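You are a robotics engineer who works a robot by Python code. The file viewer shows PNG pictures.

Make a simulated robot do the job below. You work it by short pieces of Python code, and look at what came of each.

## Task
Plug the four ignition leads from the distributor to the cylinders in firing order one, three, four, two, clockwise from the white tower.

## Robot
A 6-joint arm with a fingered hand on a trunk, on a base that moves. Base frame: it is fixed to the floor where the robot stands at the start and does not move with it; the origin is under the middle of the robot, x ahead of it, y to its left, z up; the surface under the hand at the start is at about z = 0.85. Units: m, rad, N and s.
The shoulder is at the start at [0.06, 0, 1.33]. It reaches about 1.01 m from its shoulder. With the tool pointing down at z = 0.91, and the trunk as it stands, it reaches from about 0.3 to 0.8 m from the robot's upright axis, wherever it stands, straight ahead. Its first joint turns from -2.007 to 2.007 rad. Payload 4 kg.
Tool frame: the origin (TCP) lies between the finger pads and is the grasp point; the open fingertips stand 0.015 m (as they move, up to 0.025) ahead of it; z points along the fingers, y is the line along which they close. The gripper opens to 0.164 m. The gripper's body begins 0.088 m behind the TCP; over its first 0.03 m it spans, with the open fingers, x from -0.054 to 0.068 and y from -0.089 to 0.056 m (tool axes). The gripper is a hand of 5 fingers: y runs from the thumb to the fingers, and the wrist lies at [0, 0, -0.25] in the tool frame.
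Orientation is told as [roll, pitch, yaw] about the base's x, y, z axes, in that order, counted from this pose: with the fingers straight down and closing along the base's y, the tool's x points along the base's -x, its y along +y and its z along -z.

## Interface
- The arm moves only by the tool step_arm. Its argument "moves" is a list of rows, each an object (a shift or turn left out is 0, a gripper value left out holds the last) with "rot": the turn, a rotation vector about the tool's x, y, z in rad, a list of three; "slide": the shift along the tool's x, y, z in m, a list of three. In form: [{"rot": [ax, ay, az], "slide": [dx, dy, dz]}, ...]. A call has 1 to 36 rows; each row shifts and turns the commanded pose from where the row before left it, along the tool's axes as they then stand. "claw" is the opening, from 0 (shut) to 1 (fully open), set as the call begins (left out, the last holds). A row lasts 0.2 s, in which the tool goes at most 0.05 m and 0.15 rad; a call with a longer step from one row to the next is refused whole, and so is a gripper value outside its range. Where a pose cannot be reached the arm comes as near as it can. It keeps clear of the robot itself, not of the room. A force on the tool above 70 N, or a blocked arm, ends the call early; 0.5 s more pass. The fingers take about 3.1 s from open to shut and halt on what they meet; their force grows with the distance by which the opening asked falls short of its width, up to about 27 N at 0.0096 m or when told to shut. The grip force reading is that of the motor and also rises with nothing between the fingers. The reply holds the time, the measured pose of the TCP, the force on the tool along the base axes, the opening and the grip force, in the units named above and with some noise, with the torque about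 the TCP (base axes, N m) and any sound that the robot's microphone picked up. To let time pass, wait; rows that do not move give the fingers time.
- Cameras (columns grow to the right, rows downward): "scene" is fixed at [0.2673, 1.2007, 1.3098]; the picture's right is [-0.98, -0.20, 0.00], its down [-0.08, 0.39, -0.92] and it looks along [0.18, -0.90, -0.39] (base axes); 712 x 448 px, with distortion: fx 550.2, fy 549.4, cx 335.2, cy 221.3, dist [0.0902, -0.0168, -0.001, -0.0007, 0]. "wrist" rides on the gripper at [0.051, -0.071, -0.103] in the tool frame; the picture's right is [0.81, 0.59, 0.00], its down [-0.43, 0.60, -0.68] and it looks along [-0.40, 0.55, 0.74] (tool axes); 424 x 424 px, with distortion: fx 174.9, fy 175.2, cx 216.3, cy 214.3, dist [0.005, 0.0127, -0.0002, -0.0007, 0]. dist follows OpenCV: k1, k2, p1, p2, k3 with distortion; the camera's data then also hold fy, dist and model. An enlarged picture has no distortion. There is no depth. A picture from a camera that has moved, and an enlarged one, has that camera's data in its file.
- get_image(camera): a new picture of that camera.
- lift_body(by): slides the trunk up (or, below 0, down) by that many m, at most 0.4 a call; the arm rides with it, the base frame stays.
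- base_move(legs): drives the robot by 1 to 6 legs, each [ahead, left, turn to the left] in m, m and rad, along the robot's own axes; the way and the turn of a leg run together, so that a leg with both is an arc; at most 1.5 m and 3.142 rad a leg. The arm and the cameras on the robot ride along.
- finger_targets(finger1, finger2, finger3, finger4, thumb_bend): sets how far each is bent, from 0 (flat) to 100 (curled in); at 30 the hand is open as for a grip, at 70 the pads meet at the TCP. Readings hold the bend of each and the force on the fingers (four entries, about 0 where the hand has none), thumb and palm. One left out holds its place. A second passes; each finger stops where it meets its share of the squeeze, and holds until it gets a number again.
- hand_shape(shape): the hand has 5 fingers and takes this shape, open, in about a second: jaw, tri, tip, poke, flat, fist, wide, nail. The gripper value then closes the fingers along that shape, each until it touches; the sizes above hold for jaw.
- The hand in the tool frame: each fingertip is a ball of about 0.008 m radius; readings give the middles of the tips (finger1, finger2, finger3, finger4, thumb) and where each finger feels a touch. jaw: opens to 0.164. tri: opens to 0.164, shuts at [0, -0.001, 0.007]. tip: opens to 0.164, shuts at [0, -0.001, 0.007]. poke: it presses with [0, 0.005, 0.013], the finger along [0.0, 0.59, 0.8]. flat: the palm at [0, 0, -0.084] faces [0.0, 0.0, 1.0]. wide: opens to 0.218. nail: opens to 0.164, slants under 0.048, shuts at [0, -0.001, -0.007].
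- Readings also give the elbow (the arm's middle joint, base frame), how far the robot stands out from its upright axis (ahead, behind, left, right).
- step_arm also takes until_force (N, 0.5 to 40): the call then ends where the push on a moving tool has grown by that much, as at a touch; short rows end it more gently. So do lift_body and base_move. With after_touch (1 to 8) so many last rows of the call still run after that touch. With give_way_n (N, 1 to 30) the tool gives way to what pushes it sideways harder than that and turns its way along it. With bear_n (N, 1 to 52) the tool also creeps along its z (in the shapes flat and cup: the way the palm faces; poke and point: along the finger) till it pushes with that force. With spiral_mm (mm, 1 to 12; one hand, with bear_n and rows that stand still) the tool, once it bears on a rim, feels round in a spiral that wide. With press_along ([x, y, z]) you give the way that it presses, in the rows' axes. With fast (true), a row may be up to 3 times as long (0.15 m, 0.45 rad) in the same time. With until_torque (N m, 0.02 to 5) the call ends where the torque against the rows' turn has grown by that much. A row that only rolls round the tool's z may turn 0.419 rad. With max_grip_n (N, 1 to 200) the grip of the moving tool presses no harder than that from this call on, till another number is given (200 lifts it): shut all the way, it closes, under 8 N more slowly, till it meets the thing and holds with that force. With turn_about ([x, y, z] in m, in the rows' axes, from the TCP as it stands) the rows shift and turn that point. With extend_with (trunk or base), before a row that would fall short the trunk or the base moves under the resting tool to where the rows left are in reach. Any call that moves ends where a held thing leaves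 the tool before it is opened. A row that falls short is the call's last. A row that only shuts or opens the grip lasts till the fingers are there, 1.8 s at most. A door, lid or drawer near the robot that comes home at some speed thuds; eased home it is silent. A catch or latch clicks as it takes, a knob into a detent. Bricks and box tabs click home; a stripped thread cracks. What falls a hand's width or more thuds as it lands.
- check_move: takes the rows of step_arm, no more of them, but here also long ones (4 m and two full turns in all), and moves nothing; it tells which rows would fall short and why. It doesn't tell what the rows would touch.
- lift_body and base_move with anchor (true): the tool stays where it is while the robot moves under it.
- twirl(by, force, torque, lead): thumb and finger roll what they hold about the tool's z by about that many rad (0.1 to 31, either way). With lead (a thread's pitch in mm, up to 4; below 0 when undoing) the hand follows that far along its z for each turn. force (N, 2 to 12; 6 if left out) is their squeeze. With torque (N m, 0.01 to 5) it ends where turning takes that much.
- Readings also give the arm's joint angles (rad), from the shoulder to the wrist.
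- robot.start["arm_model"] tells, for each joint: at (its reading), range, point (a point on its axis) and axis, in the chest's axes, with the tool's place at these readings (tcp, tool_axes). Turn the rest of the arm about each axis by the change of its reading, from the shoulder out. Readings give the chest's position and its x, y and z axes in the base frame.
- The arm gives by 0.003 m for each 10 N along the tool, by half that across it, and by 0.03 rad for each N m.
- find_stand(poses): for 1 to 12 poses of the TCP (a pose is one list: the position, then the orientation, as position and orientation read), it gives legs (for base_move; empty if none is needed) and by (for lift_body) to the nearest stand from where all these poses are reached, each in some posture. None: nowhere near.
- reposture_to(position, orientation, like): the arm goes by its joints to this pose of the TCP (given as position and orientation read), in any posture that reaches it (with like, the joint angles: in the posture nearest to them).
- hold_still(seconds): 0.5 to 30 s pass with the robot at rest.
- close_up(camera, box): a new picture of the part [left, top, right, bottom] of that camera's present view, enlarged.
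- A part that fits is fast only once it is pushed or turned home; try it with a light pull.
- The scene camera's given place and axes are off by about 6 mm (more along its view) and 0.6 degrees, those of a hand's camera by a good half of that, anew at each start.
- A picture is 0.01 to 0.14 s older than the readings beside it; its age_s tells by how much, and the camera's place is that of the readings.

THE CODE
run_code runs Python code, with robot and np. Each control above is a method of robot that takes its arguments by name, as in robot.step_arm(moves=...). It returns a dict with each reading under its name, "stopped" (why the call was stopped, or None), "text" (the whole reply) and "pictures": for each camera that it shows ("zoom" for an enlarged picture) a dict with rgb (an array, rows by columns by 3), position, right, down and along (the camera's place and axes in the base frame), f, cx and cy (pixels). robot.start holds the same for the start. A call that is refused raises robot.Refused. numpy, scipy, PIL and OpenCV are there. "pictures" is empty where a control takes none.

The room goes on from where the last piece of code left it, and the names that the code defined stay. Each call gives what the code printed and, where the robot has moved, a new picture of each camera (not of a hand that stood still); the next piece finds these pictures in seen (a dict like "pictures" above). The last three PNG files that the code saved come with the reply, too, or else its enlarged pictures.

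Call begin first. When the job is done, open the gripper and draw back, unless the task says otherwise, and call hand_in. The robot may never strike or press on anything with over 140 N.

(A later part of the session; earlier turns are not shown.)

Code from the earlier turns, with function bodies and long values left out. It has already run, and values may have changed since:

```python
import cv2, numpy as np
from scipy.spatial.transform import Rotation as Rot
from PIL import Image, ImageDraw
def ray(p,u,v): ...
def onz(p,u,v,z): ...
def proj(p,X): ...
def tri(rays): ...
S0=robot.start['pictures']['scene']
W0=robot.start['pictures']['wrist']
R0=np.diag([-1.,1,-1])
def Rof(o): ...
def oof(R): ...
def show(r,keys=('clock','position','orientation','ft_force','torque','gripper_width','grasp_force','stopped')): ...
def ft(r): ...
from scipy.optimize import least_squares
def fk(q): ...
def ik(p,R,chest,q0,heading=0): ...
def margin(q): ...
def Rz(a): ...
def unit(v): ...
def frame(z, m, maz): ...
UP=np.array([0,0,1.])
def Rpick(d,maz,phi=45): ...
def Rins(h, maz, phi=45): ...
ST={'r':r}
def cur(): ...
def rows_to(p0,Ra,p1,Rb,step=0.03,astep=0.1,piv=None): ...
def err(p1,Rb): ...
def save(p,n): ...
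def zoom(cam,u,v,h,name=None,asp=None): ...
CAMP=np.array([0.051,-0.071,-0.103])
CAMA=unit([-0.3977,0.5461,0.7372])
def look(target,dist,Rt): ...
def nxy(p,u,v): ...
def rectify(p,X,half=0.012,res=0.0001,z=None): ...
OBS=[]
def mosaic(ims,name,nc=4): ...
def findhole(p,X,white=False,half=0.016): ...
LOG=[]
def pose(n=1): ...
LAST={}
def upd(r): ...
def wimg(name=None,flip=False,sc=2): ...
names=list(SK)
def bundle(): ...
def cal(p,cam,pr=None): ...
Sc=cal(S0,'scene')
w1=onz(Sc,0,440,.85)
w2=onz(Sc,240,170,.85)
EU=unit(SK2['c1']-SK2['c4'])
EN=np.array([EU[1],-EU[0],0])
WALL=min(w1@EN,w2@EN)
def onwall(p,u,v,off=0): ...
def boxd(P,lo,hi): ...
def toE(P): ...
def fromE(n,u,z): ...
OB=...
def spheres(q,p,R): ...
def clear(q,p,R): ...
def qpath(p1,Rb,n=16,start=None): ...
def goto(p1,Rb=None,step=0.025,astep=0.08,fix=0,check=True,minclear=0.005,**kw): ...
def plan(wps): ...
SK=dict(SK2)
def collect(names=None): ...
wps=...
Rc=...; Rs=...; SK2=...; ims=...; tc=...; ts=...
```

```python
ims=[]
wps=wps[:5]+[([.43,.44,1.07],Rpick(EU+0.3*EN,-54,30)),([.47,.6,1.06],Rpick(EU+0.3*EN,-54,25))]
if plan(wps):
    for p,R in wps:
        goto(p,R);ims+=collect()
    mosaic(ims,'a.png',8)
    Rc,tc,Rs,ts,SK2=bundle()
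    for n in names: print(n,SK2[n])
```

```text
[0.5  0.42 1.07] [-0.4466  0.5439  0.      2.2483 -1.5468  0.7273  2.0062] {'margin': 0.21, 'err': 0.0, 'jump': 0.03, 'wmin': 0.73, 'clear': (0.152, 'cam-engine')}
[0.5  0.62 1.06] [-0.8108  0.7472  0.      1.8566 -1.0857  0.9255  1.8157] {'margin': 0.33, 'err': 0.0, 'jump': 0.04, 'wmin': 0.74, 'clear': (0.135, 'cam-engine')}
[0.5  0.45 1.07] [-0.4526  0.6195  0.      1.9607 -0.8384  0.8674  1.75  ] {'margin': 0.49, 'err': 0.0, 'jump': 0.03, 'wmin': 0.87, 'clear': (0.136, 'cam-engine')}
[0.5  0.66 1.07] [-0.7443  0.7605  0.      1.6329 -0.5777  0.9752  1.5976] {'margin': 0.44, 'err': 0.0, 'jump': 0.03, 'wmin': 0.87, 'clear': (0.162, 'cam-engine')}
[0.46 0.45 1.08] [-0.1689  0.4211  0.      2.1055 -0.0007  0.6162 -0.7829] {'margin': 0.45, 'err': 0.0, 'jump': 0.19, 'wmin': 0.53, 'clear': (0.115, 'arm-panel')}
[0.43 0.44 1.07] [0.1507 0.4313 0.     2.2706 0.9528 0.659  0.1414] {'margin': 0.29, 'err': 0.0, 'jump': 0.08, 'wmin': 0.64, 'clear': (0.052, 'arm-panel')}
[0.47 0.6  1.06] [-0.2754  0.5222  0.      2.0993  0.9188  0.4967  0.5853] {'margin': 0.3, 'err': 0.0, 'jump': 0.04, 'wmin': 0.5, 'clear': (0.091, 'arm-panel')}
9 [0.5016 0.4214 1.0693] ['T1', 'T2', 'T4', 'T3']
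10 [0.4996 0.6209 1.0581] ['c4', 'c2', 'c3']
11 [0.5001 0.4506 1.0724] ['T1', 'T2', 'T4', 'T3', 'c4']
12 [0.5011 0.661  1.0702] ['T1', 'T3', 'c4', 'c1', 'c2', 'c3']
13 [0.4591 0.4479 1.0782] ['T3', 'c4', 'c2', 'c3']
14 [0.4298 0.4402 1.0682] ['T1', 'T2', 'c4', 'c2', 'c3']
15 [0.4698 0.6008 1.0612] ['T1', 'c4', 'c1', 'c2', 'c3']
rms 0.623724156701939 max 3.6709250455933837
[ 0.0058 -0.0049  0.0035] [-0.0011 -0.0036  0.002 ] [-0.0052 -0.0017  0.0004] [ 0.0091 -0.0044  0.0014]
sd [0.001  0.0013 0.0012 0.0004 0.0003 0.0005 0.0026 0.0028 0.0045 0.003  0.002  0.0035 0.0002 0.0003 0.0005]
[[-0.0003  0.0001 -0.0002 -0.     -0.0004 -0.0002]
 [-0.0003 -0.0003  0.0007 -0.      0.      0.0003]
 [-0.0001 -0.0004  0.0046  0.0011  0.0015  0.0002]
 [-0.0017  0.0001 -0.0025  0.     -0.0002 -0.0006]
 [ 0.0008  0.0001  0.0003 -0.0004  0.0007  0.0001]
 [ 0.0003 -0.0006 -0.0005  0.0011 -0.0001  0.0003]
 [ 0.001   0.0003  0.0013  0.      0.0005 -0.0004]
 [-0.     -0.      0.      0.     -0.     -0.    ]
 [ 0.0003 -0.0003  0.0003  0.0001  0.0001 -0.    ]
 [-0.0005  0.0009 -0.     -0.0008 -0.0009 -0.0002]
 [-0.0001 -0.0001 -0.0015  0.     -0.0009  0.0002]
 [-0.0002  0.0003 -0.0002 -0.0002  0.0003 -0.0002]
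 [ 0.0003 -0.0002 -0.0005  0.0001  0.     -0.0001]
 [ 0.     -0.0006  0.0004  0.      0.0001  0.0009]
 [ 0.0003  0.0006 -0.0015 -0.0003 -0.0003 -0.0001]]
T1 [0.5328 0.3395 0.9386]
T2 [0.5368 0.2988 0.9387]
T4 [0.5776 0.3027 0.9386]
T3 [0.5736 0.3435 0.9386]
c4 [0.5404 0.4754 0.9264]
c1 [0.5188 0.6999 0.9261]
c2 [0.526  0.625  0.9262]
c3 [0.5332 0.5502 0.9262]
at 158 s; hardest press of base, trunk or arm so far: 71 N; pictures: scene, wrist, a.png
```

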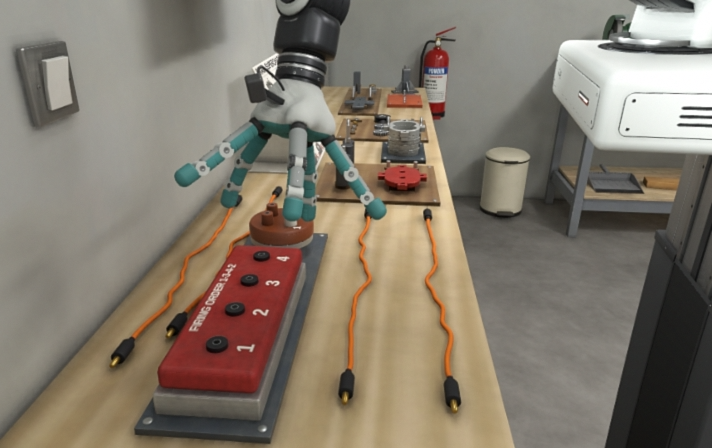

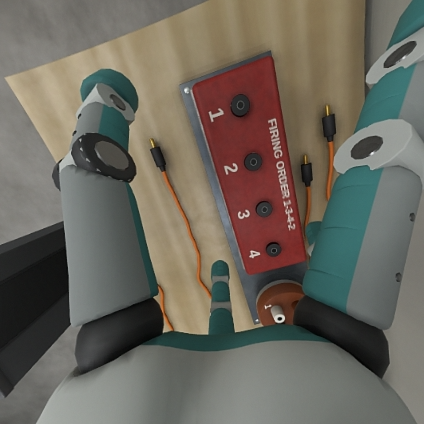

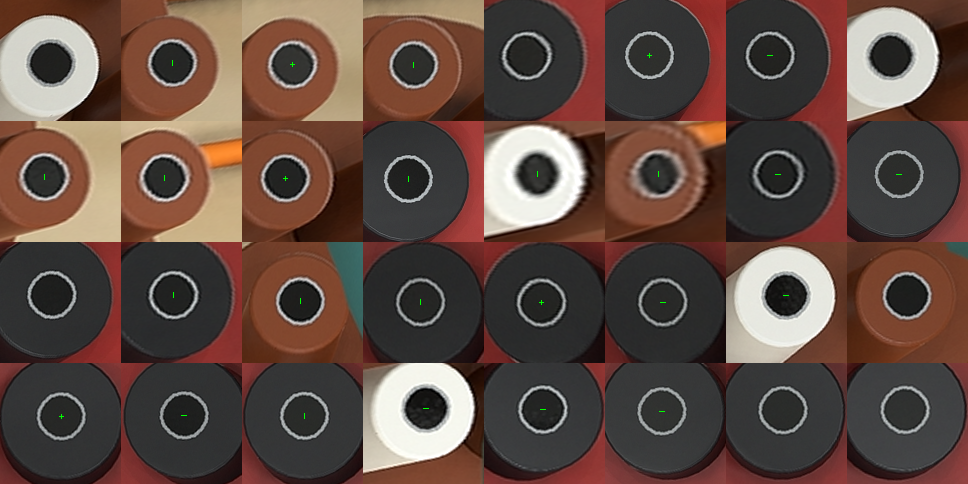

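```python
SK=dict(SK2);Sc=cal(S0,'scene')
def wz(X,h=36,pr=None):
    pr=pr or cur()
    W=cal(W0,'wrist',pr);u,v=proj(W,X)[0]
    return cal(zoom('wrist',u,v,h),'wrist',pr)
def sz(X,h=38):
    u,v=proj(Sc,X)[0];return cal(zoom('scene',u,v,h),'scene')
def rectE(p,X,half=0.04,res=0.0002,grid=0.01):
    # top view in the bench frame on the plane z=X[2]: up = +U, right = +N
    g=np.arange(-half,half+1e-9,res);xx,yy=np.meshgrid(g,g)
    P3=np.array(X)[None,None]+xx[...,None]*EN-yy[...,None]*EU
    uv=proj(p,P3.reshape(-1,3)).reshape(len(g),len(g),2).astype(np.float32)
    im=cv2.remap(p['rgb'],uv[...,0],uv[...,1],cv2.INTER_CUBIC)
    if grid:
        for a in np.arange(-half,half+1e-9,grid):
            for b in np.arange(-half,half+1e-9,grid):
                cv2.circle(im,(int(round((a+half)/res)),int(round((b+half)/res))),2 if abs(a)+abs(b)>1e-6 else 4,(0,255,255),-1)
    return im
pr=pose(4)
ims=[];ims2=[];ZZ={}
for n,(u,v) in dict(A1=(122,352),B1=(177,324),C1=(346,385)).items():
    X=onz(Sc,u,v,0.858);print(n,X,toE(X))
    a=wz(X,36,pr);b=sz(X);ZZ[n]=(X,a,b);ims.append(rectE(a,X));ims2.append(rectE(b,X))
mosaic(ims+ims2,'a.png',3)
save(ZZ['C1'][1],'b.png');save(ZZ['C1'][2],'c.png')
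```

```text
A1 [0.6748 0.6559 0.858 ] [[0.736  0.5864 0.858 ]]
B1 [0.634  0.5828 0.858 ] [[0.6882 0.5176 0.858 ]]
C1 [0.3722 0.6641 0.858 ] [[0.4357 0.6243 0.858 ]]
at 160 s; hardest press of base, trunk or arm so far: 71 N; pictures: scene, wrist, a.png, b.png, c.png
```

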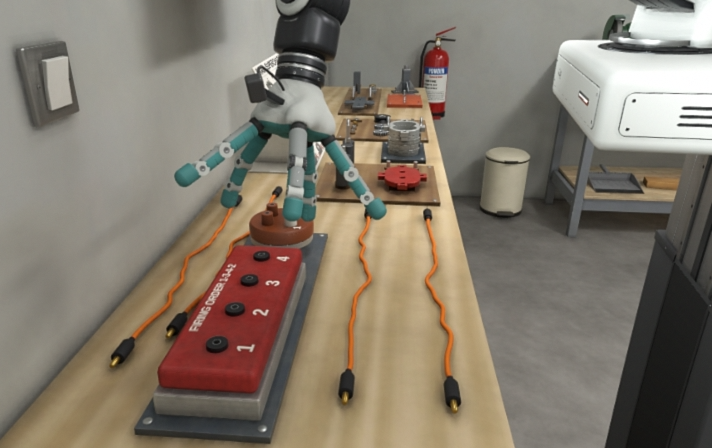

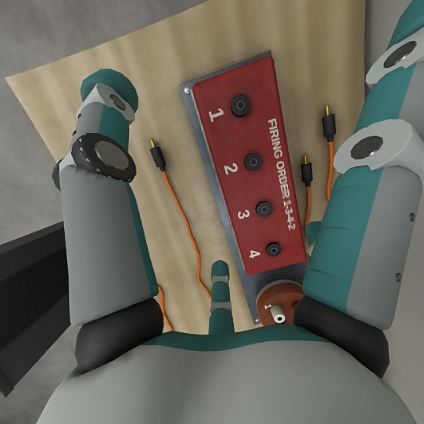

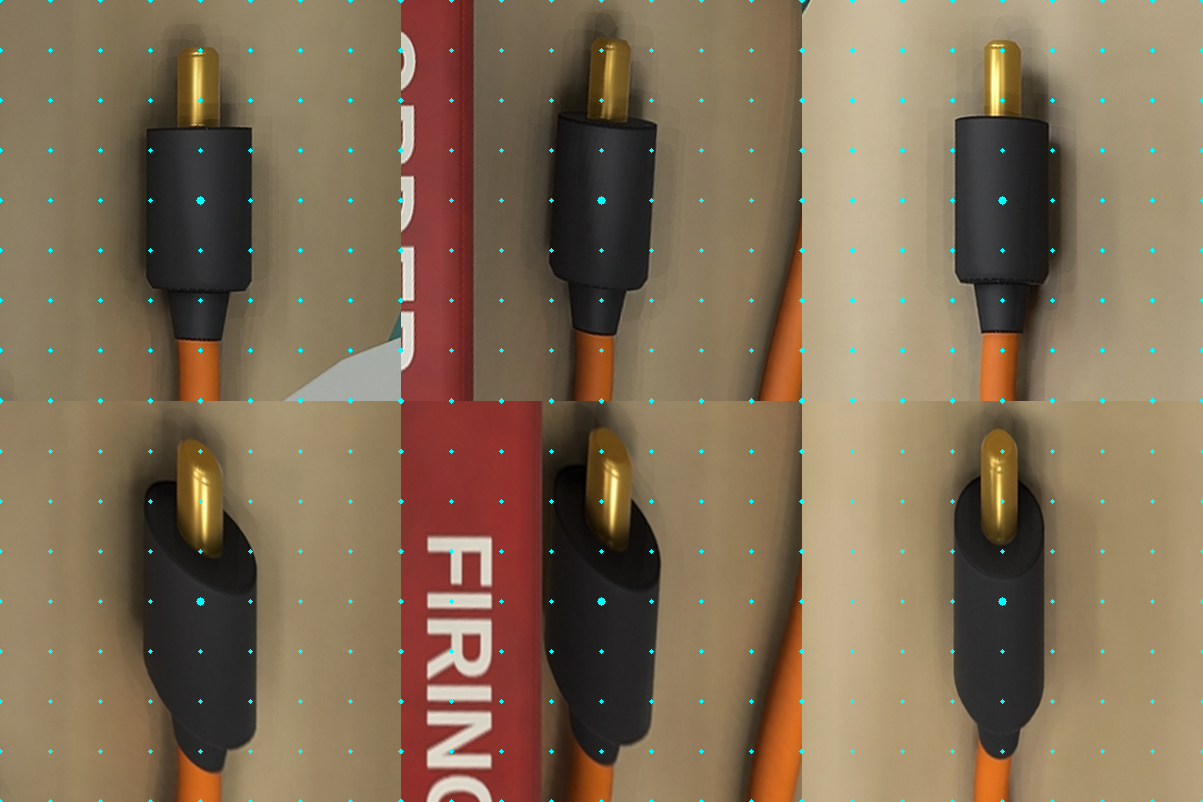

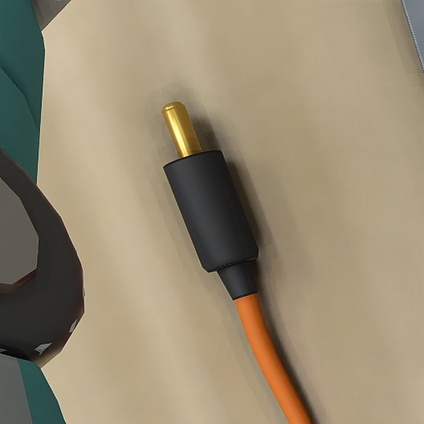

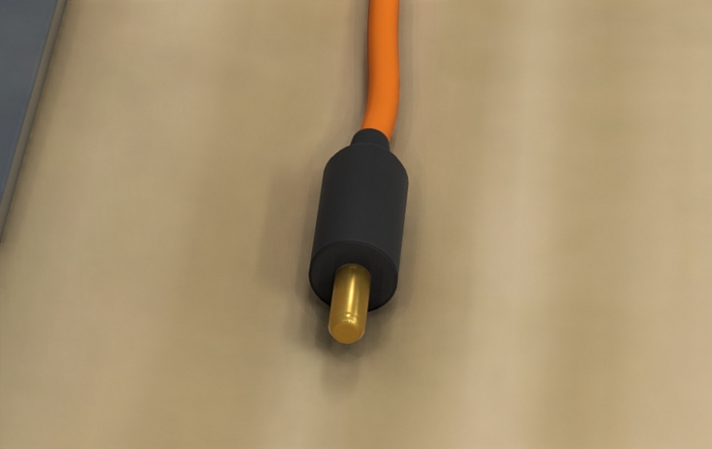

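```python
FN=['finger1','finger2','finger3','finger4','thumb_bend'];FAZ=[-18,54,126,198,270]
GR={'sym':dict(maz=-54,pinch=(1,3),minor=2,major=(0,4)),'L':dict(maz=234,pinch=(0,2),minor=1,major=(3,4)),'R':dict(maz=18,pinch=(2,4),minor=3,major=(0,1))}
def fing(d,**kw):
    return upd(robot.finger_targets(**{FN[i]:float(v) for i,v in d.items()},**kw))
def mvec(g): a=np.radians(GR[g]['maz']);return np.array([np.cos(a),np.sin(a),0])
def pc(g): return -0.0055*mvec(g)+[0,0,0.007]
def preshape(g):
    G=GR[g];r=fing({i:42 for i in range(5)})
    for k in range(3):
        if max(r['bend'])>45 or min(r['bend'])<39: r=fing({i:42 for i in range(5)})
    for k in range(3):
        r=fing({G['minor']:100})
        if r['bend'][G['minor']]>98: break
    r=fing({**{i:61 for i in G['pinch']},**{i:52 for i in G['major']}});ft(r);return r
g='sym';preshape(g)
Xc1=ZZ['C1'][0]+EU*0.0165   # front face
d=EU.copy()
Rp=Rpick(d,GR[g]['maz'],44);Pp=Xc1-d*0.0235+[0,0,0.0015]
p=Pp+[0,0,0.045]-Rp@pc(g)
if plan([(p+[0,0,.06],Rp),(p,Rp)]):
    goto(p+[0,0,.06],Rp);goto(p,Rp,fix=1)
    b=sz(Pp+[0,0,.04],70);save(b,'a.png')
```

```text
fingers w 0.0379 F 0.1 bend [52.0, 59.0, 100.0, 59.0, 52.0] ff [0.0, 0.0, 0.0, 0.0, 0.0, 0.0]
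    [[0.0429, -0.014, 0.0076], [0.0186, 0.0234, 0.0067], [0.0126, -0.0167, -0.0478], [-0.0288, -0.0098, 0.0072], [0.0004, -0.0448, 0.0079]]
[0.373  0.6563 0.9734] [-0.2869  0.8057  0.      2.1821  1.5867  0.7526 -0.4045] {'margin': 0.38, 'err': 0.0, 'jump': 0.08, 'wmin': 0.49, 'clear': (0.104, 'palm-engine')}
[0.373  0.6563 0.9134] [-0.2868  0.9826  0.      2.0901  1.6768  0.7578 -0.5282] {'margin': 0.39, 'err': 0.0, 'jump': 0.01, 'wmin': 0.75, 'clear': (0.058, 'palm-engine')}
at 174 s; hardest press of base, trunk or arm so far: 71 N; pictures: scene, wrist, a.png
```

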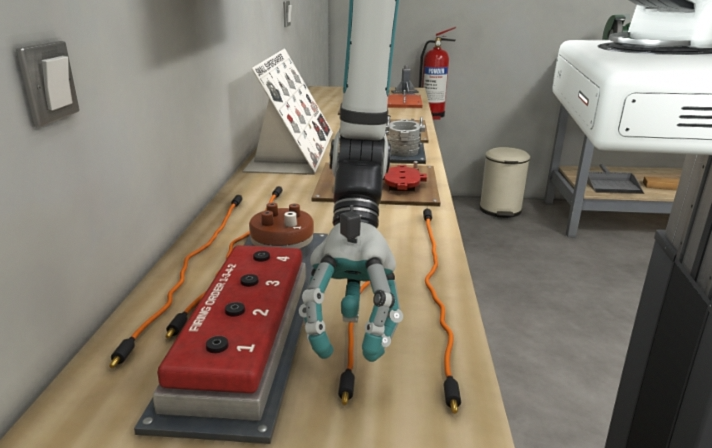

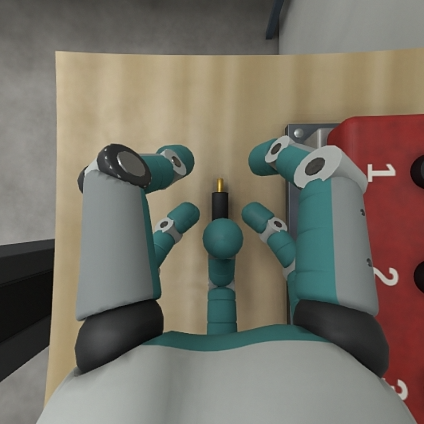

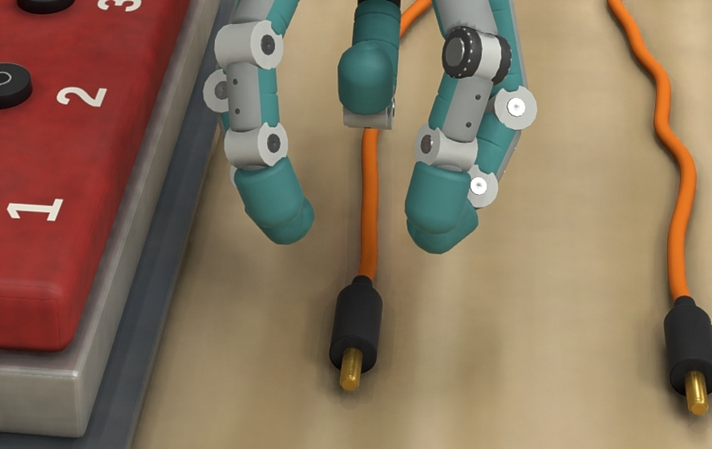

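```python
from scipy.ndimage import map_coordinates,gaussian_filter
def contour(p,F,a):
    v=unit(F-p['position']);w=unit(np.cross(a,v));t=np.cross(w,a)  # t: radial, away from the camera
    if t@v<0: t=-t
    L=[]  # (s, radial vector, outward 3D direction, kind)
    for s in np.linspace(-.029,-.001,15):
        for k in(1,-1): L.append((s,k*.009*w,k*w,0))
    for s in np.linspace(.002,.0135,14):
        for k in(1,-1): L.append((s,k*.0035*w,k*w,1))
    sg=1 if a@v<0 else -1     # pin toward camera: far rim is the outline
    for th in np.radians([-70,-60,-50,-40,-32,32,40,50,60,70]):
        e=np.cos(th)*t*sg+np.sin(th)*w;tan=np.cross(a,e);n=unit(np.cross(tan,v));n=n if n@(a+e)>0 else -n
        L.append((0,.009*e,n,0))
    for th in np.radians([-50,-35,-20,-7,7,20,35,50]):
        e=np.cos(th)*t*sg+np.sin(th)*w;tan=np.cross(a,e);n=unit(np.cross(tan,v));n=n if n@(a+e)>0 else -n
        L.append((.015,.0024*e+.001*n,n,1))
    return L
def feats(p):
    if 'fe' not in p:
        I=gaussian_filter(p['rgb'].astype(float),(0.8,0.8,0));mx=I.max(2)
        dark=np.clip((110-mx)/50,0,1)*np.clip(1.5-(mx-I.min(2))/25,0,1)
        gold=np.clip(((np.minimum(I[...,0],I[...,1]*1.15)-I[...,2])/(mx+15)-0.36)/0.2,0,1)*np.clip((I[...,1]/(I[...,0]+1)-0.58)/0.08,0,1)
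        p['fe']=(dark,gold)
    return p['fe']
def perp(a):
    e1=unit(np.cross(a,[0.3,0.2,0.9] if abs(a[2])<0.7 else [1,0,0]));return e1,np.cross(a,e1)
def fitplug(views,F,a,prior=None,rng=(.004,.003,.002,.0012,.0008),verbose=True):
    # views: list of (picture,(P,R)) with the plug given in the frame (P,R)
    F=np.array(F,float);a=unit(a);F0,a0=F.copy(),a.copy()
    for rg in rng:
        M=[]
        for p,(P,R) in views:
            Fw,aw=P+R@F,R@a;L=contour(p,Fw,aw);fe=feats(p)
            X=np.array([Fw+s*aw+r for s,r,n,k in L]);N=np.array([n for s,r,n,k in L])
            ds=np.arange(-rg,rg+1e-9,0.0001);ex=np.arange(-rg-.001,rg+.001+1e-9,0.0001)
            for (s,r,n,k),x in zip(L,X):
                uv=proj(p,x+ex[:,None]*n)
                if uv.min()<1 or uv[:,0].max()>p['rgb'].shape[1]-2 or uv[:,1].max()>p['rgb'].shape[0]-2: continue
                pr=map_coordinates(fe[k],[uv[:,1],uv[:,0]],order=1)
                gr=np.convolve(pr,np.r_[-np.ones(8),0,np.ones(8)]/8,'same')[10:-10]
                i=np.argmax(gr-0.1*np.abs(ds[:len(gr)])/rg)
                if gr[i]<0.35 or i in(0,len(gr)-1): continue
                j=i+10;seg=pr[j-4:j+5];dd=np.maximum(seg[:-1]-seg[1:],0)
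                off=(np.arange(-3.5,4)@dd)/(dd.sum()+1e-9)*0.0001
                o,dv=ray(p,*proj(p,x+(ex[j]+off)*n)[0]);nn=unit(n-dv*(n@dv))
                M.append((s,R.T@r,R.T@(o-P),R.T@nn,p,proj(p,x+(ex[j]+off)*n)[0]))
        e1,e2=perp(a);S=np.array([m[0] for m in M]);Rr=np.array([m[1] for m in M]);O=np.array([m[2] for m in M]);NN=np.array([m[3] for m in M])
        def f(x):
            F1=F+x[:3];a1=unit(a+x[3]*e1+x[4]*e2);r1=Rr-np.outer(Rr@a1,a1)
            res=((F1+S[:,None]*a1+r1-O)*NN).sum(1)/0.0002
            return np.r_[res,(F1-F0)/0.01,(a1-a0)/0.3,prior(F1,a1) if prior else []]
        s=least_squares(f,np.zeros(5),loss='cauchy',f_scale=max(1,rg/0.001),x_scale=[.001]*3+[.05]*2)
        F=F+s.x[:3];a=unit(a+s.x[3]*e1+s.x[4]*e2)
    if verbose: print('fit n',len(M),'inl',int((np.abs(s.fun[:len(M)])<2).sum()),'med',round(float(np.median(np.abs(s.fun[:len(M)]))*0.2),3),'mm')
    return F,a
def overlay(p,F,a,size=300,half=0.035,extra=()):
    c=proj(p,F-0.006*a)[0];sc=size/2/(half*p['f']/np.linalg.norm(F-p['position']))
    A=np.array([[sc,0,size/2-sc*c[0]],[0,sc,size/2-sc*c[1]]]);im=cv2.warpAffine(p['rgb'],A,(size,size),flags=cv2.INTER_CUBIC)
    for s,r,n,k in contour(p,F,a):
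        u=A@np.r_[proj(p,F+s*a+r)[0],1];im[int(np.clip(round(u[1]),0,size-1)),int(np.clip(round(u[0]),0,size-1))]=(0,255,0) if k==0 else (0,0,255)
        cv2.circle(im,(int(round(u[0])),int(round(u[1]))),1,(0,255,0) if k==0 else (0,80,255),-1)
    for X in extra:
        u=A@np.r_[proj(p,X)[0],1];cv2.drawMarker(im,(int(round(u[0])),int(round(u[1]))),(255,0,255),cv2.MARKER_CROSS,9,1)
    return im
WF=(np.zeros(3),np.eye(3))
ims=[]
for n in ZZ:
    X,a,b=ZZ[n];F,ax=fitplug([(a,WF),(b,WF)],X+EU*0.0155,EU);print(n,F,toE(F),ax)
    ims+=[overlay(a,F,ax),overlay(b,F,ax)]
pr=pose(3);a=wz(Xc1,40,pr);b=sz(Xc1)
F,ax=fitplug([(a,WF),(b,WF)],Xc1,EU);print(F,toE(F),ax);ims+=[overlay(a,F,ax),overlay(b,F,ax)]
mosaic(ims,'a.png',4)
```

```text
fit n 108 inl 108 med 0.095 mm
A1 [0.6725 0.6702 0.8588] [[0.7351 0.6009 0.8588]] [-0.0916  0.9958 -0.0041]
fit n 103 inl 99 med 0.105 mm
B1 [0.6341 0.5974 0.8571] [[0.6898 0.5321 0.8571]] [-0.054   0.9981  0.029 ]
fit n 132 inl 104 med 0.103 mm
C1 [0.3702 0.6799 0.8572] [[0.4352 0.6403 0.8572]] [-0.0967  0.9943  0.0459]
fit n 147 inl 121 med 0.193 mm
[0.3701 0.6802 0.8577] [[0.4352 0.6405 0.8577]] [-0.1011  0.9936  0.0503]
at 176 s; hardest press of base, trunk or arm so far: 71 N; pictures: scene, wrist, a.png
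```

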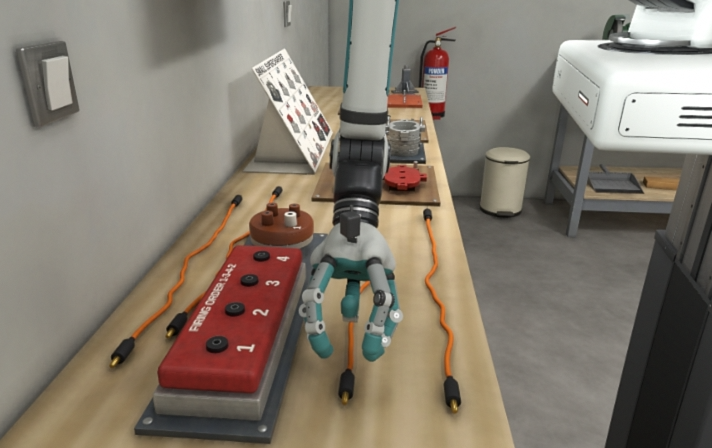

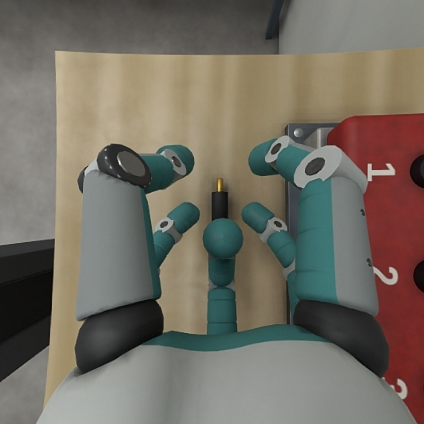

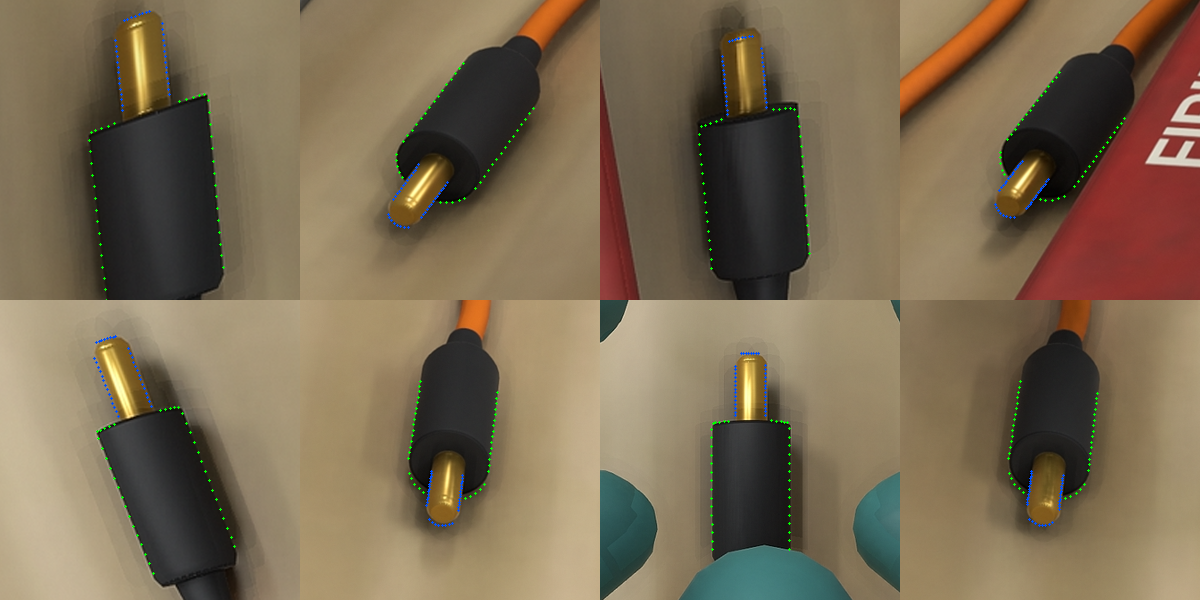

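```python
r=fing({1:62,3:62});r=fing({1:62,3:62});ft(r)
Fc1,d=F.copy(),unit([ax[0],ax[1],0])
Rp=Rpick(d,GR[g]['maz'],44);Pp=Fc1-d*0.0235;Pp[2]=0.8575
p=Pp-Rp@pc(g)
goto(p+[0,0,.012],Rp,step=0.01,fix=1);print(err(p,Rp))
r=goto(p+[0,0,-.002],Rp,step=0.001,until_force=2.0);show(r);ft(r);print(err(p,Rp))
pr=pose(2);print(ST['r']['mean force'],err(p,Rp))
a=wz(Pp,50,pr);b=sz(Pp+[0,0,.01],45);save(a,'a.png');save(b,'b.png')
```

```text
fingers w 0.0378 F 0.1 bend [52.0, 62.0, 100.0, 62.0, 52.0] ff [0.0, 0.0, 0.1, 0.1, 0.1, 0.1]
    [[0.0429, -0.014, 0.0076], [0.0145, 0.0206, 0.0066], [0.0126, -0.0167, -0.0478], [-0.0232, -0.009, 0.006], [0.0004, -0.0448, 0.0079]]
(array([-0.0001,  0.0006,  0.0108]), array([-0.006 ,  0.0004,  0.0015]))
STOPPED: stopped in row 11: the force on the tool changed by as much as was asked; the commanded pose now lies on the row's line, as far along as the tool got
>> touch: [-, [0.0098, 0.0206, 0.0149], -, [-0.023, -0.0026, 0.0168], -]
>> stopped in row 11: the force on the tool changed by as much as was asked; the commanded pose now lies on the row's line, as far along as the tool got
{'clock': 183.4, 'position': [0.3735, 0.6571, 0.8701], 'orientation': [-0.663, 0.419, -2.563], 'ft_force': [0.8, -1.6, 1.5], 'torque': [-0.01, 0.03, -0.01], 'gripper_width': 0.0378, 'grasp_force': 1.0, 'stopped': "stopped in row 11: the force on the tool changed by as much as was asked; the commanded pose now lies on the row's line, as far along as the tool got"}
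fingers w 0.0378 F 1.0 bend [52.0, 62.0, 100.0, 62.0, 52.0] ff [0.0, 0.9, 0.0, 1.2, 0.0, 0.0]
    [[0.0429, -0.014, 0.0076], [0.0145, 0.0196, 0.0064], [0.0126, -0.0167, -0.0478], [-0.0232, -0.0077, 0.007], [0.0004, -0.0448, 0.0079]]
(array([0.0009, 0.0012, 0.0037]), array([-0.001 ,  0.0012, -0.0044]))
>> touch: [-, [0.01, 0.0218, 0.016], -, -, -]
>> touch: [-, [0.01, 0.021, 0.0156], -, -, -]
[-0.52, -0.06, 1.69] (array([0.001 , 0.0014, 0.0038]), array([-0.001 ,  0.0012, -0.0044]))
at 184 s; hardest press of base, trunk or arm so far: 71 N; pictures: scene, wrist, a.png, b.png
```

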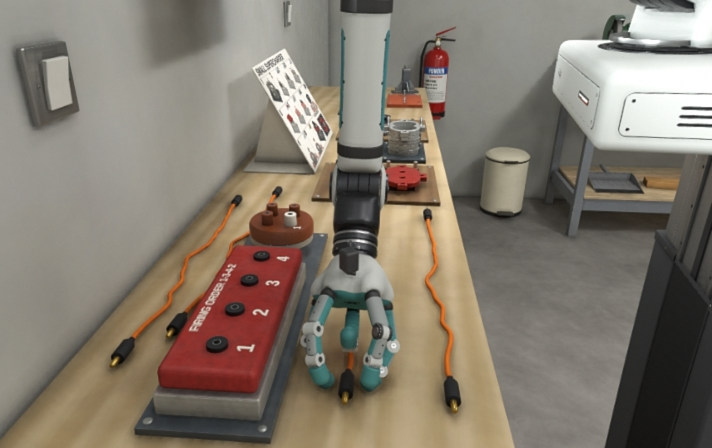

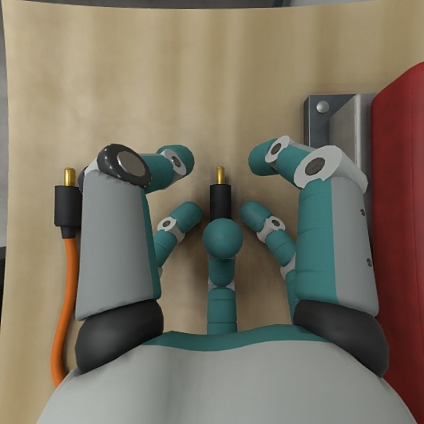

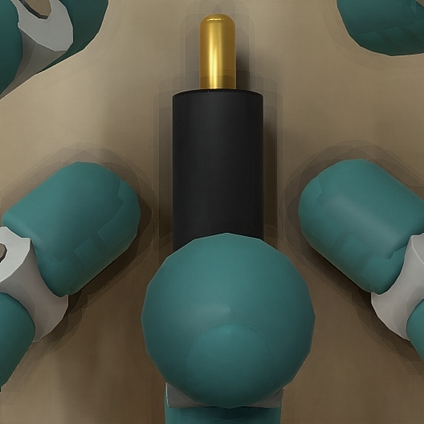

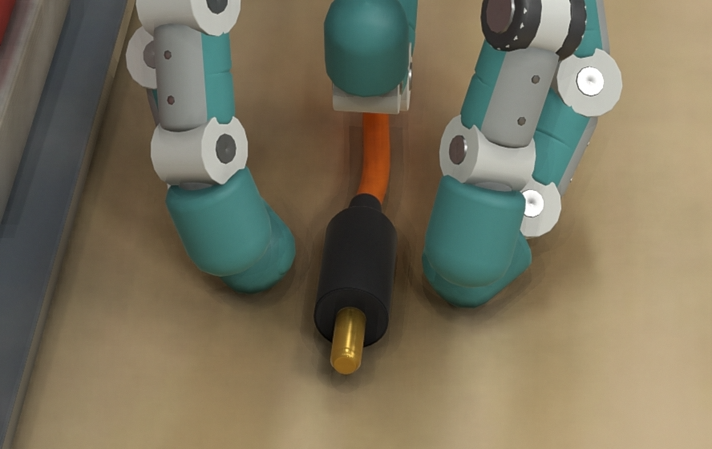

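```python
def touchw(r):
    p,R=np.array(r['position']),Rof(r['orientation'])
    return r.get('touch')
print(ST['r'].get('touch'), cur()[0]+cur()[1]@[0.01,0.0215,0.0158])
r=fing({1:70,3:70});ft(r);show(r)
r=upd(robot.hold_still(seconds=1));ft(r);show(r)
p0,R_=cur()
r=goto(p0+[0,0,0.03],R_,step=0.005);ft(r);show(r)
pr=pose(2)
a=wz(Pp+[0,0,.033],50,pr);b=sz(Pp+[0,0,.04],45);save(a,'a.png');save(b,'b.png')
```

```text
[None, [0.01, 0.021, 0.0156], None, None, None] [0.3939 0.662  0.8508]
>> touch: [-, [0.0075, 0.0141, 0.0138], -, [-0.0051, -0.0009, 0.0089], -]
fingers w 0.0378 F 6.4 bend [52.0, 63.0, 100.0, 68.0, 52.0] ff [0.0, 8.0, 0.0, 5.7, 0.0, 0.0]
    [[0.0429, -0.014, 0.0076], [0.0124, 0.0148, 0.0087], [0.0126, -0.0167, -0.0478], [-0.0104, -0.0031, 0.0084], [0.0004, -0.0448, 0.0079]]
{'clock': 185.7, 'position': [0.3732, 0.6569, 0.8704], 'orientation': [-0.663, 0.419, -2.563], 'ft_force': [-0.3, -0.6, 2.1], 'torque': [0.0, -0.03, -0.01], 'gripper_width': 0.0378, 'grasp_force': 6.4, 'stopped': None}
>> touch: [-, [0.0088, 0.0158, 0.0127], -, [-0.0058, 0.0009, 0.0091], -]
fingers w 0.0378 F 8.0 bend [52.0, 63.0, 100.0, 68.0, 52.0] ff [0.1, 9.0, 0.1, 6.3, 0.1, 0.0]
    [[0.0429, -0.014, 0.0076], [0.0137, 0.0165, 0.0087], [0.0126, -0.0167, -0.0478], [-0.0098, -0.0035, 0.0085], [0.0004, -0.0448, 0.0079]]
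{'clock': 186.9, 'position': [0.3733, 0.6573, 0.8704], 'orientation': [-0.663, 0.419, -2.563], 'ft_force': [-1.6, -0.4, 2.8], 'torque': [0.02, -0.02, -0.04], 'gripper_width': 0.0378, 'grasp_force': 8.0, 'stopped': None}
>> touch: [-, [0.0098, 0.0157, 0.0097], -, [-0.0021, 0.0031, 0.0074], -]
fingers w 0.0378 F 5.1 bend [52.0, 61.0, 100.0, 70.0, 52.0] ff [0.0, 5.2, 0.0, 5.1, 0.0, 0.1]
    [[0.0429, -0.014, 0.0076], [0.0133, 0.019, 0.0115], [0.0126, -0.0167, -0.0478], [-0.007, -0.0013, 0.0069], [0.0004, -0.0448, 0.0079]]
{'clock': 188.6, 'position': [0.3721, 0.6553, 0.8984], 'orientation': [-0.663, 0.419, -2.563], 'ft_force': [0.1, -0.9, -1.1], 'torque': [-0.01, 0.0, 0.01], 'gripper_width': 0.0378, 'grasp_force': 5.1, 'stopped': None}
>> touch: [-, [0.0087, 0.0159, 0.0101], -, [-0.0023, 0.0033, 0.0065], -]
>> touch: [-, [0.0087, 0.016, 0.0101], -, [-0.0023, 0.0031, 0.0065], -]
at 190 s; hardest press of base, trunk or arm so far: 71 N; pictures: scene, wrist, a.png, b.png
```

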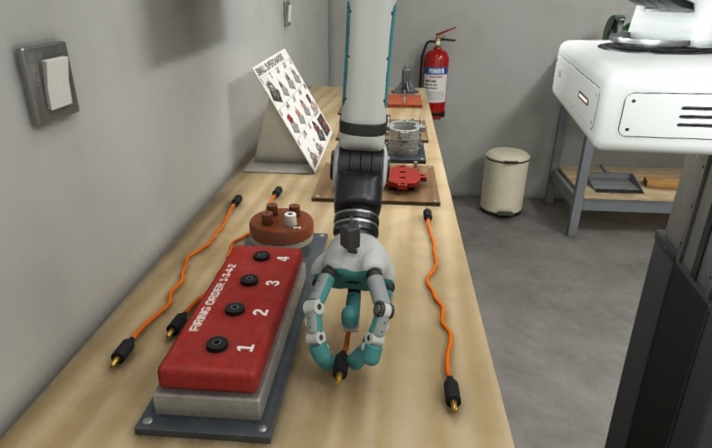

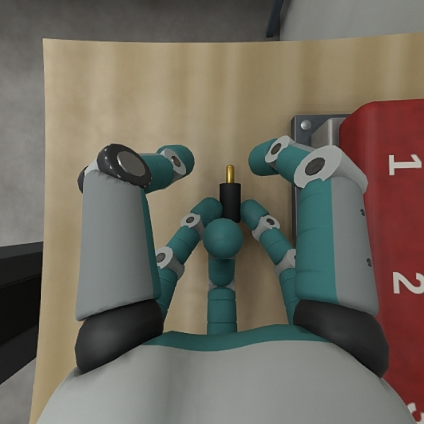

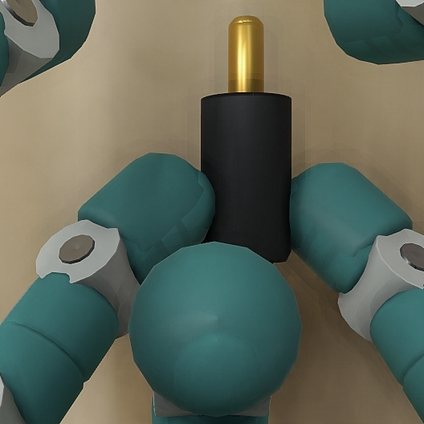

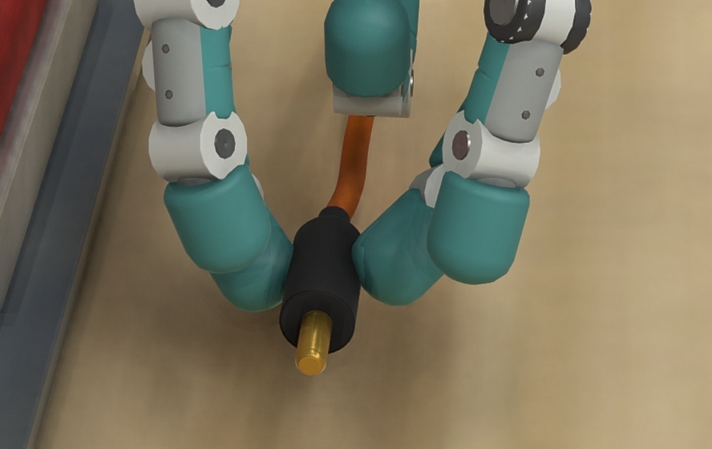

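```python
def ft(r):
    print(r['shape'],'F',r['grasp_force'],'bend',r['bend'],'ff',r['finger forces'],'tips',np.round(np.array(r['fingertips'])*1000,1).tolist())
_upd=upd
def upd(r):
    ST['r']=r;LOG.append(r['text'])
    if r.get('stopped'): print('STOPPED:',r['stopped'][:90])
    known=set(robot.start.keys())|{'mean force',"joints allow a turn about the tool's z of",'touch'}
    for l in r['text'].split('\n'):
        k=l.split(':')[0]
        if k.startswith('hardest') or k.startswith('stops so far'):
            if LAST.get(k)!=l: print('>>',l);LAST[k]=l
        elif k not in known and not k.startswith('stopped'): print('>>',l)
    return r
for d_ in [{1:72},{1:72},{3:68},{1:70,3:69}]:
    r=fing(d_);print(d_);ft(r);print(r.get('touch'))
    r=upd(robot.hold_still(seconds=1));ft(r)
```

```text
{1: 72}
fingers F 4.4 bend [52.0, 65.0, 100.0, 66.0, 52.0] ff [0.0, 4.3, 0.0, 4.5, 0.0, 0.1] tips [[42.9, -14.0, 7.6], [9.8, 12.0, 9.1], [12.6, -16.7, -47.8], [-13.2, -5.9, 8.2], [0.4, -44.8, 7.9]]
[None, [0.0048, 0.0094, 0.01], None, [-0.0082, -0.0026, 0.0082], None]
fingers F 5.7 bend [52.0, 65.0, 100.0, 66.0, 52.0] ff [0.0, 4.9, 0.1, 5.3, 0.1, 0.0] tips [[42.9, -14.0, 7.6], [10.8, 11.5, 9.6], [12.6, -16.7, -47.8], [-12.0, -5.9, 7.9], [0.4, -44.8, 7.9]]
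{1: 72}
fingers F 6.6 bend [52.0, 66.0, 100.0, 65.0, 52.0] ff [0.0, 6.3, 0.0, 6.7, 0.0, 0.0] tips [[42.9, -14.0, 7.6], [9.0, 10.0, 9.1], [12.6, -16.7, -47.8], [-13.7, -6.4, 9.3], [0.4, -44.8, 7.9]]
[None, [0.0049, 0.0081, 0.0101], None, [-0.0084, -0.0031, 0.0095], None]
fingers F 6.3 bend [52.0, 66.0, 100.0, 65.0, 52.0] ff [0.0, 6.2, 0.0, 6.8, 0.0, 0.0] tips [[42.9, -14.0, 7.6], [9.0, 10.0, 9.1], [12.6, -16.7, -47.8], [-13.7, -6.4, 9.3], [0.4, -44.8, 7.9]]
{3: 68}
fingers F 5.4 bend [52.0, 68.0, 100.0, 64.0, 52.0] ff [0.1, 5.6, 0.0, 5.7, 0.1, 0.0] tips [[42.9, -14.0, 7.6], [8.3, 7.5, 6.7], [12.6, -16.7, -47.8], [-18.5, -2.2, 8.2], [0.4, -44.8, 7.9]]
[None, [0.0026, 0.0078, 0.0093], None, [-0.0141, -0.0001, 0.0113], None]
fingers F 5.5 bend [52.0, 68.0, 100.0, 64.0, 52.0] ff [0.0, 5.6, 0.0, 5.6, 0.1, 0.0] tips [[42.9, -14.0, 7.6], [8.3, 7.5, 6.7], [12.6, -16.7, -47.8], [-19.3, -1.4, 8.0], [0.4, -44.8, 7.9]]
{1: 70, 3: 69}
fingers F 5.1 bend [52.0, 68.0, 100.0, 63.0, 52.0] ff [0.1, 5.0, 0.0, 4.8, 0.1, 0.0] tips [[42.9, -14.0, 7.6], [3.8, 10.6, 7.8], [12.6, -16.7, -47.8], [-15.2, -13.3, 11.6], [0.4, -44.8, 7.9]]
[None, [-0.0015, 0.0057, 0.0098], None, [-0.0121, -0.0077, 0.0107], None]
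fingers F 4.6 bend [52.0, 68.0, 100.0, 63.0, 52.0] ff [0.0, 5.0, 0.1, 4.8, 0.0, 0.0] tips [[42.9, -14.0, 7.6], [2.5, 8.8, 8.2], [12.6, -16.7, -47.8], [-13.9, -13.2, 10.4], [0.4, -44.8, 7.9]]
at 198 s; hardest press of base, trunk or arm so far: 71 N; pictures: scene, wrist
```

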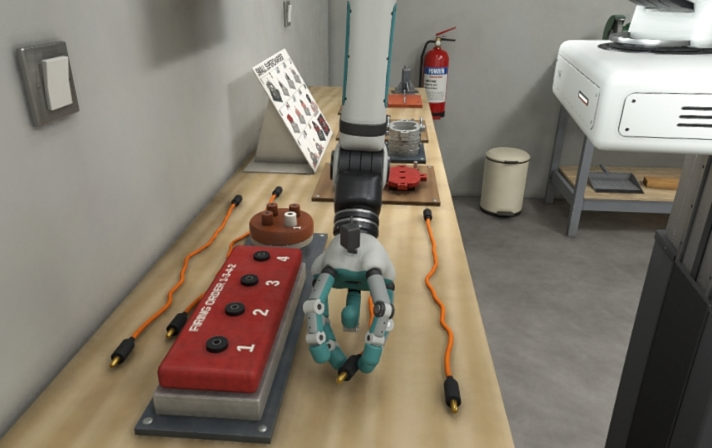

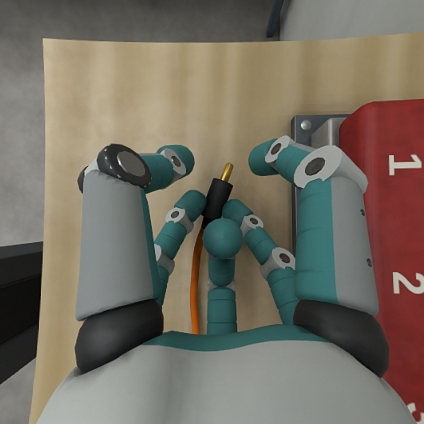

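```python
for d_ in [{1:66,3:66},{0:61,4:61},{0:64,4:64},{0:66,4:66}]:
    r=fing(d_);print(d_);r=upd(robot.hold_still(seconds=1));ft(r);print(r.get('touch'))
    if d_ in({1:66,3:66},{0:64,4:64},{0:66,4:66}):
        a=wz(Pp+[0,0,.033],50);b=sz(Pp+[0,0,.04],45)
        im=np.hstack([a['rgb'],b['rgb'][:424,100:-100]]);Image.fromarray(im).save('s%d.png'%list(d_.values())[0] if 1 not in d_ else 'a.png')
```

```text
{1: 66, 3: 66}
fingers F 0.1 bend [52.0, 66.0, 100.0, 65.0, 52.0] ff [0.1, 0.1, 0.0, 0.0, 0.0, 0.0] tips [[42.9, -14.0, 7.6], [9.1, 12.7, 6.4], [12.6, -16.7, -47.8], [-16.4, -5.4, 7.6], [0.4, -44.8, 7.9]]
None
{0: 61, 4: 61}
fingers F 0.1 bend [61.0, 66.0, 100.0, 65.0, 61.0] ff [0.0, 0.0, 0.1, 0.0, 0.0, 0.1] tips [[25.6, -7.7, 6.5], [9.1, 12.7, 6.4], [12.6, -16.7, -47.8], [-16.4, -5.4, 7.6], [-0.5, -25.9, 7.3]]
None
{0: 64, 4: 64}
fingers F 0.1 bend [64.0, 66.0, 100.0, 65.0, 64.0] ff [0.0, 0.0, 0.1, 0.0, 0.0, 0.0] tips [[20.4, -6.4, 6.8], [9.1, 12.7, 6.4], [12.6, -16.7, -47.8], [-16.4, -5.4, 7.6], [0.3, -20.0, 7.3]]
None
{0: 66, 4: 66}
fingers F 0.0 bend [66.0, 66.0, 100.0, 65.0, 66.0] ff [0.0, 0.0, 0.0, 0.0, 0.1, 0.0] tips [[16.7, -5.8, 7.1], [9.1, 12.7, 6.4], [12.6, -16.7, -47.8], [-16.4, -5.4, 7.6], [-0.4, -16.0, 6.6]]
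None
at 205 s; hardest press of base, trunk or arm so far: 71 N; pictures: scene, wrist, a.png, s64.png, s66.png
```

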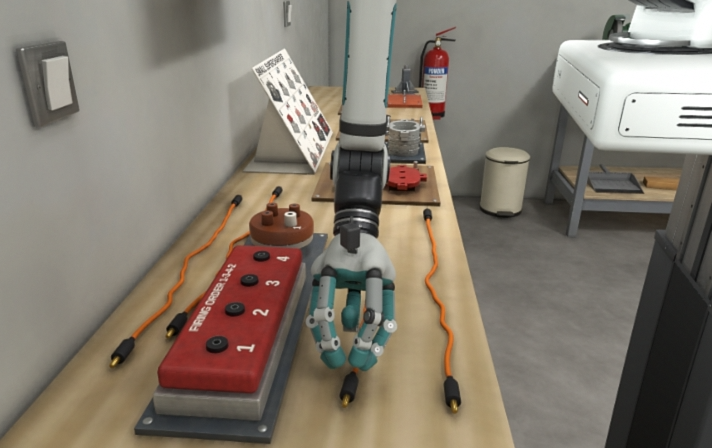

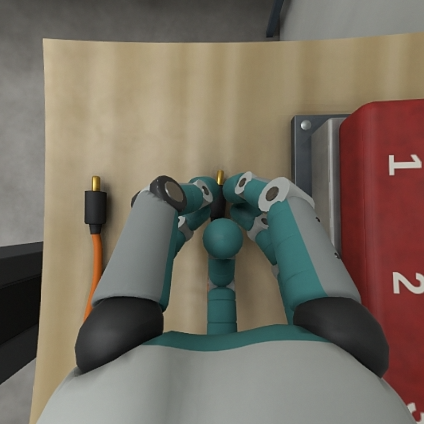

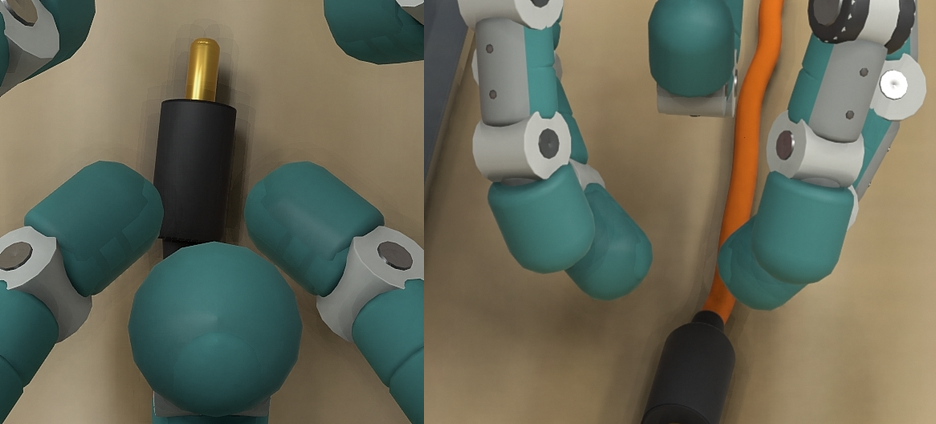

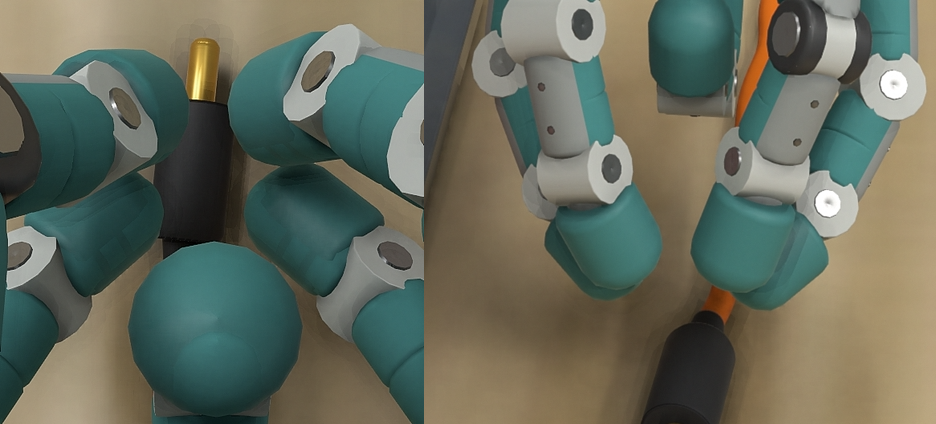

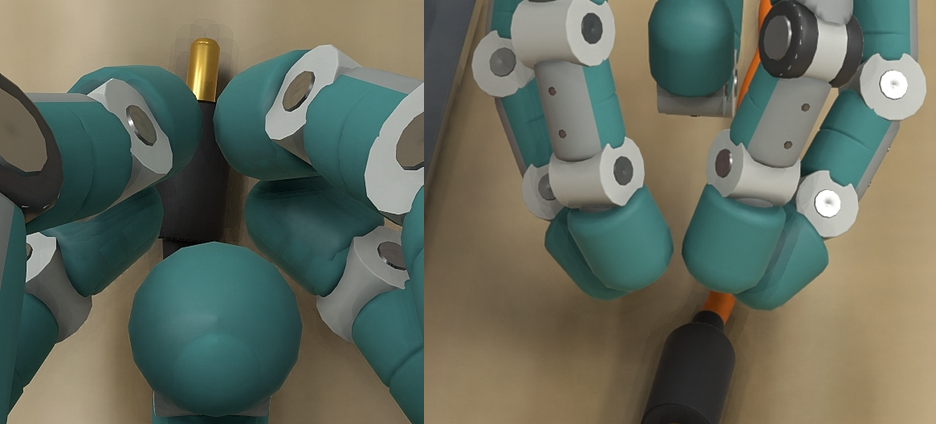

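```python
ZT=0.8585
def flat(F,a): return [(F[2]-ZT)/0.0007,a[2]/0.02]
def locate(F,a,usescene=True,name='a.png',rng=(.008,.005,.003,.002,.0012,.0008),prior=flat):
    pr=pose(3);V=[(wz(F-0.005*a,40,pr),WF)]
    if usescene: V.append((sz(F),WF))
    F,a=fitplug(V,F,a,prior=prior,rng=rng);print('plug',F,toE(F),a)
    if name: mosaic([overlay(v[0],F,a) for v in V],name,2)
    return F,a
def descend(F,a,g,phi=44,back=0.0235,Rp=None):
    d=unit([a[0],a[1],0])
    if Rp is None: Rp=Rpick(d,GR[g]['maz'],phi)
    Pp=F-d*back;Pp[2]=0.861;p=Pp-Rp@pc(g)
    goto(p+[0,0,.016],Rp,step=0.01,fix=1,minclear=-0.001)
    r=goto(p+[0,0,-.003],Rp,step=0.0015,until_force=1.5,check=False);print('down err',err(p,Rp),r['ft_force'],r['finger forces']);return r
r=fing({0:52,4:52,1:61,3:61})
F,ax=locate(Fc1+[-.002,.002,0],unit(EU+0.1*EN))
```

```text
fit n 133 inl 118 med 0.108 mm
plug [0.3679 0.6833 0.857 ] [[0.4333 0.6438 0.857 ]] [0.0066 0.9998 0.0176]
at 208 s; hardest press of base, trunk or arm so far: 71 N; pictures: scene, wrist, a.png
```

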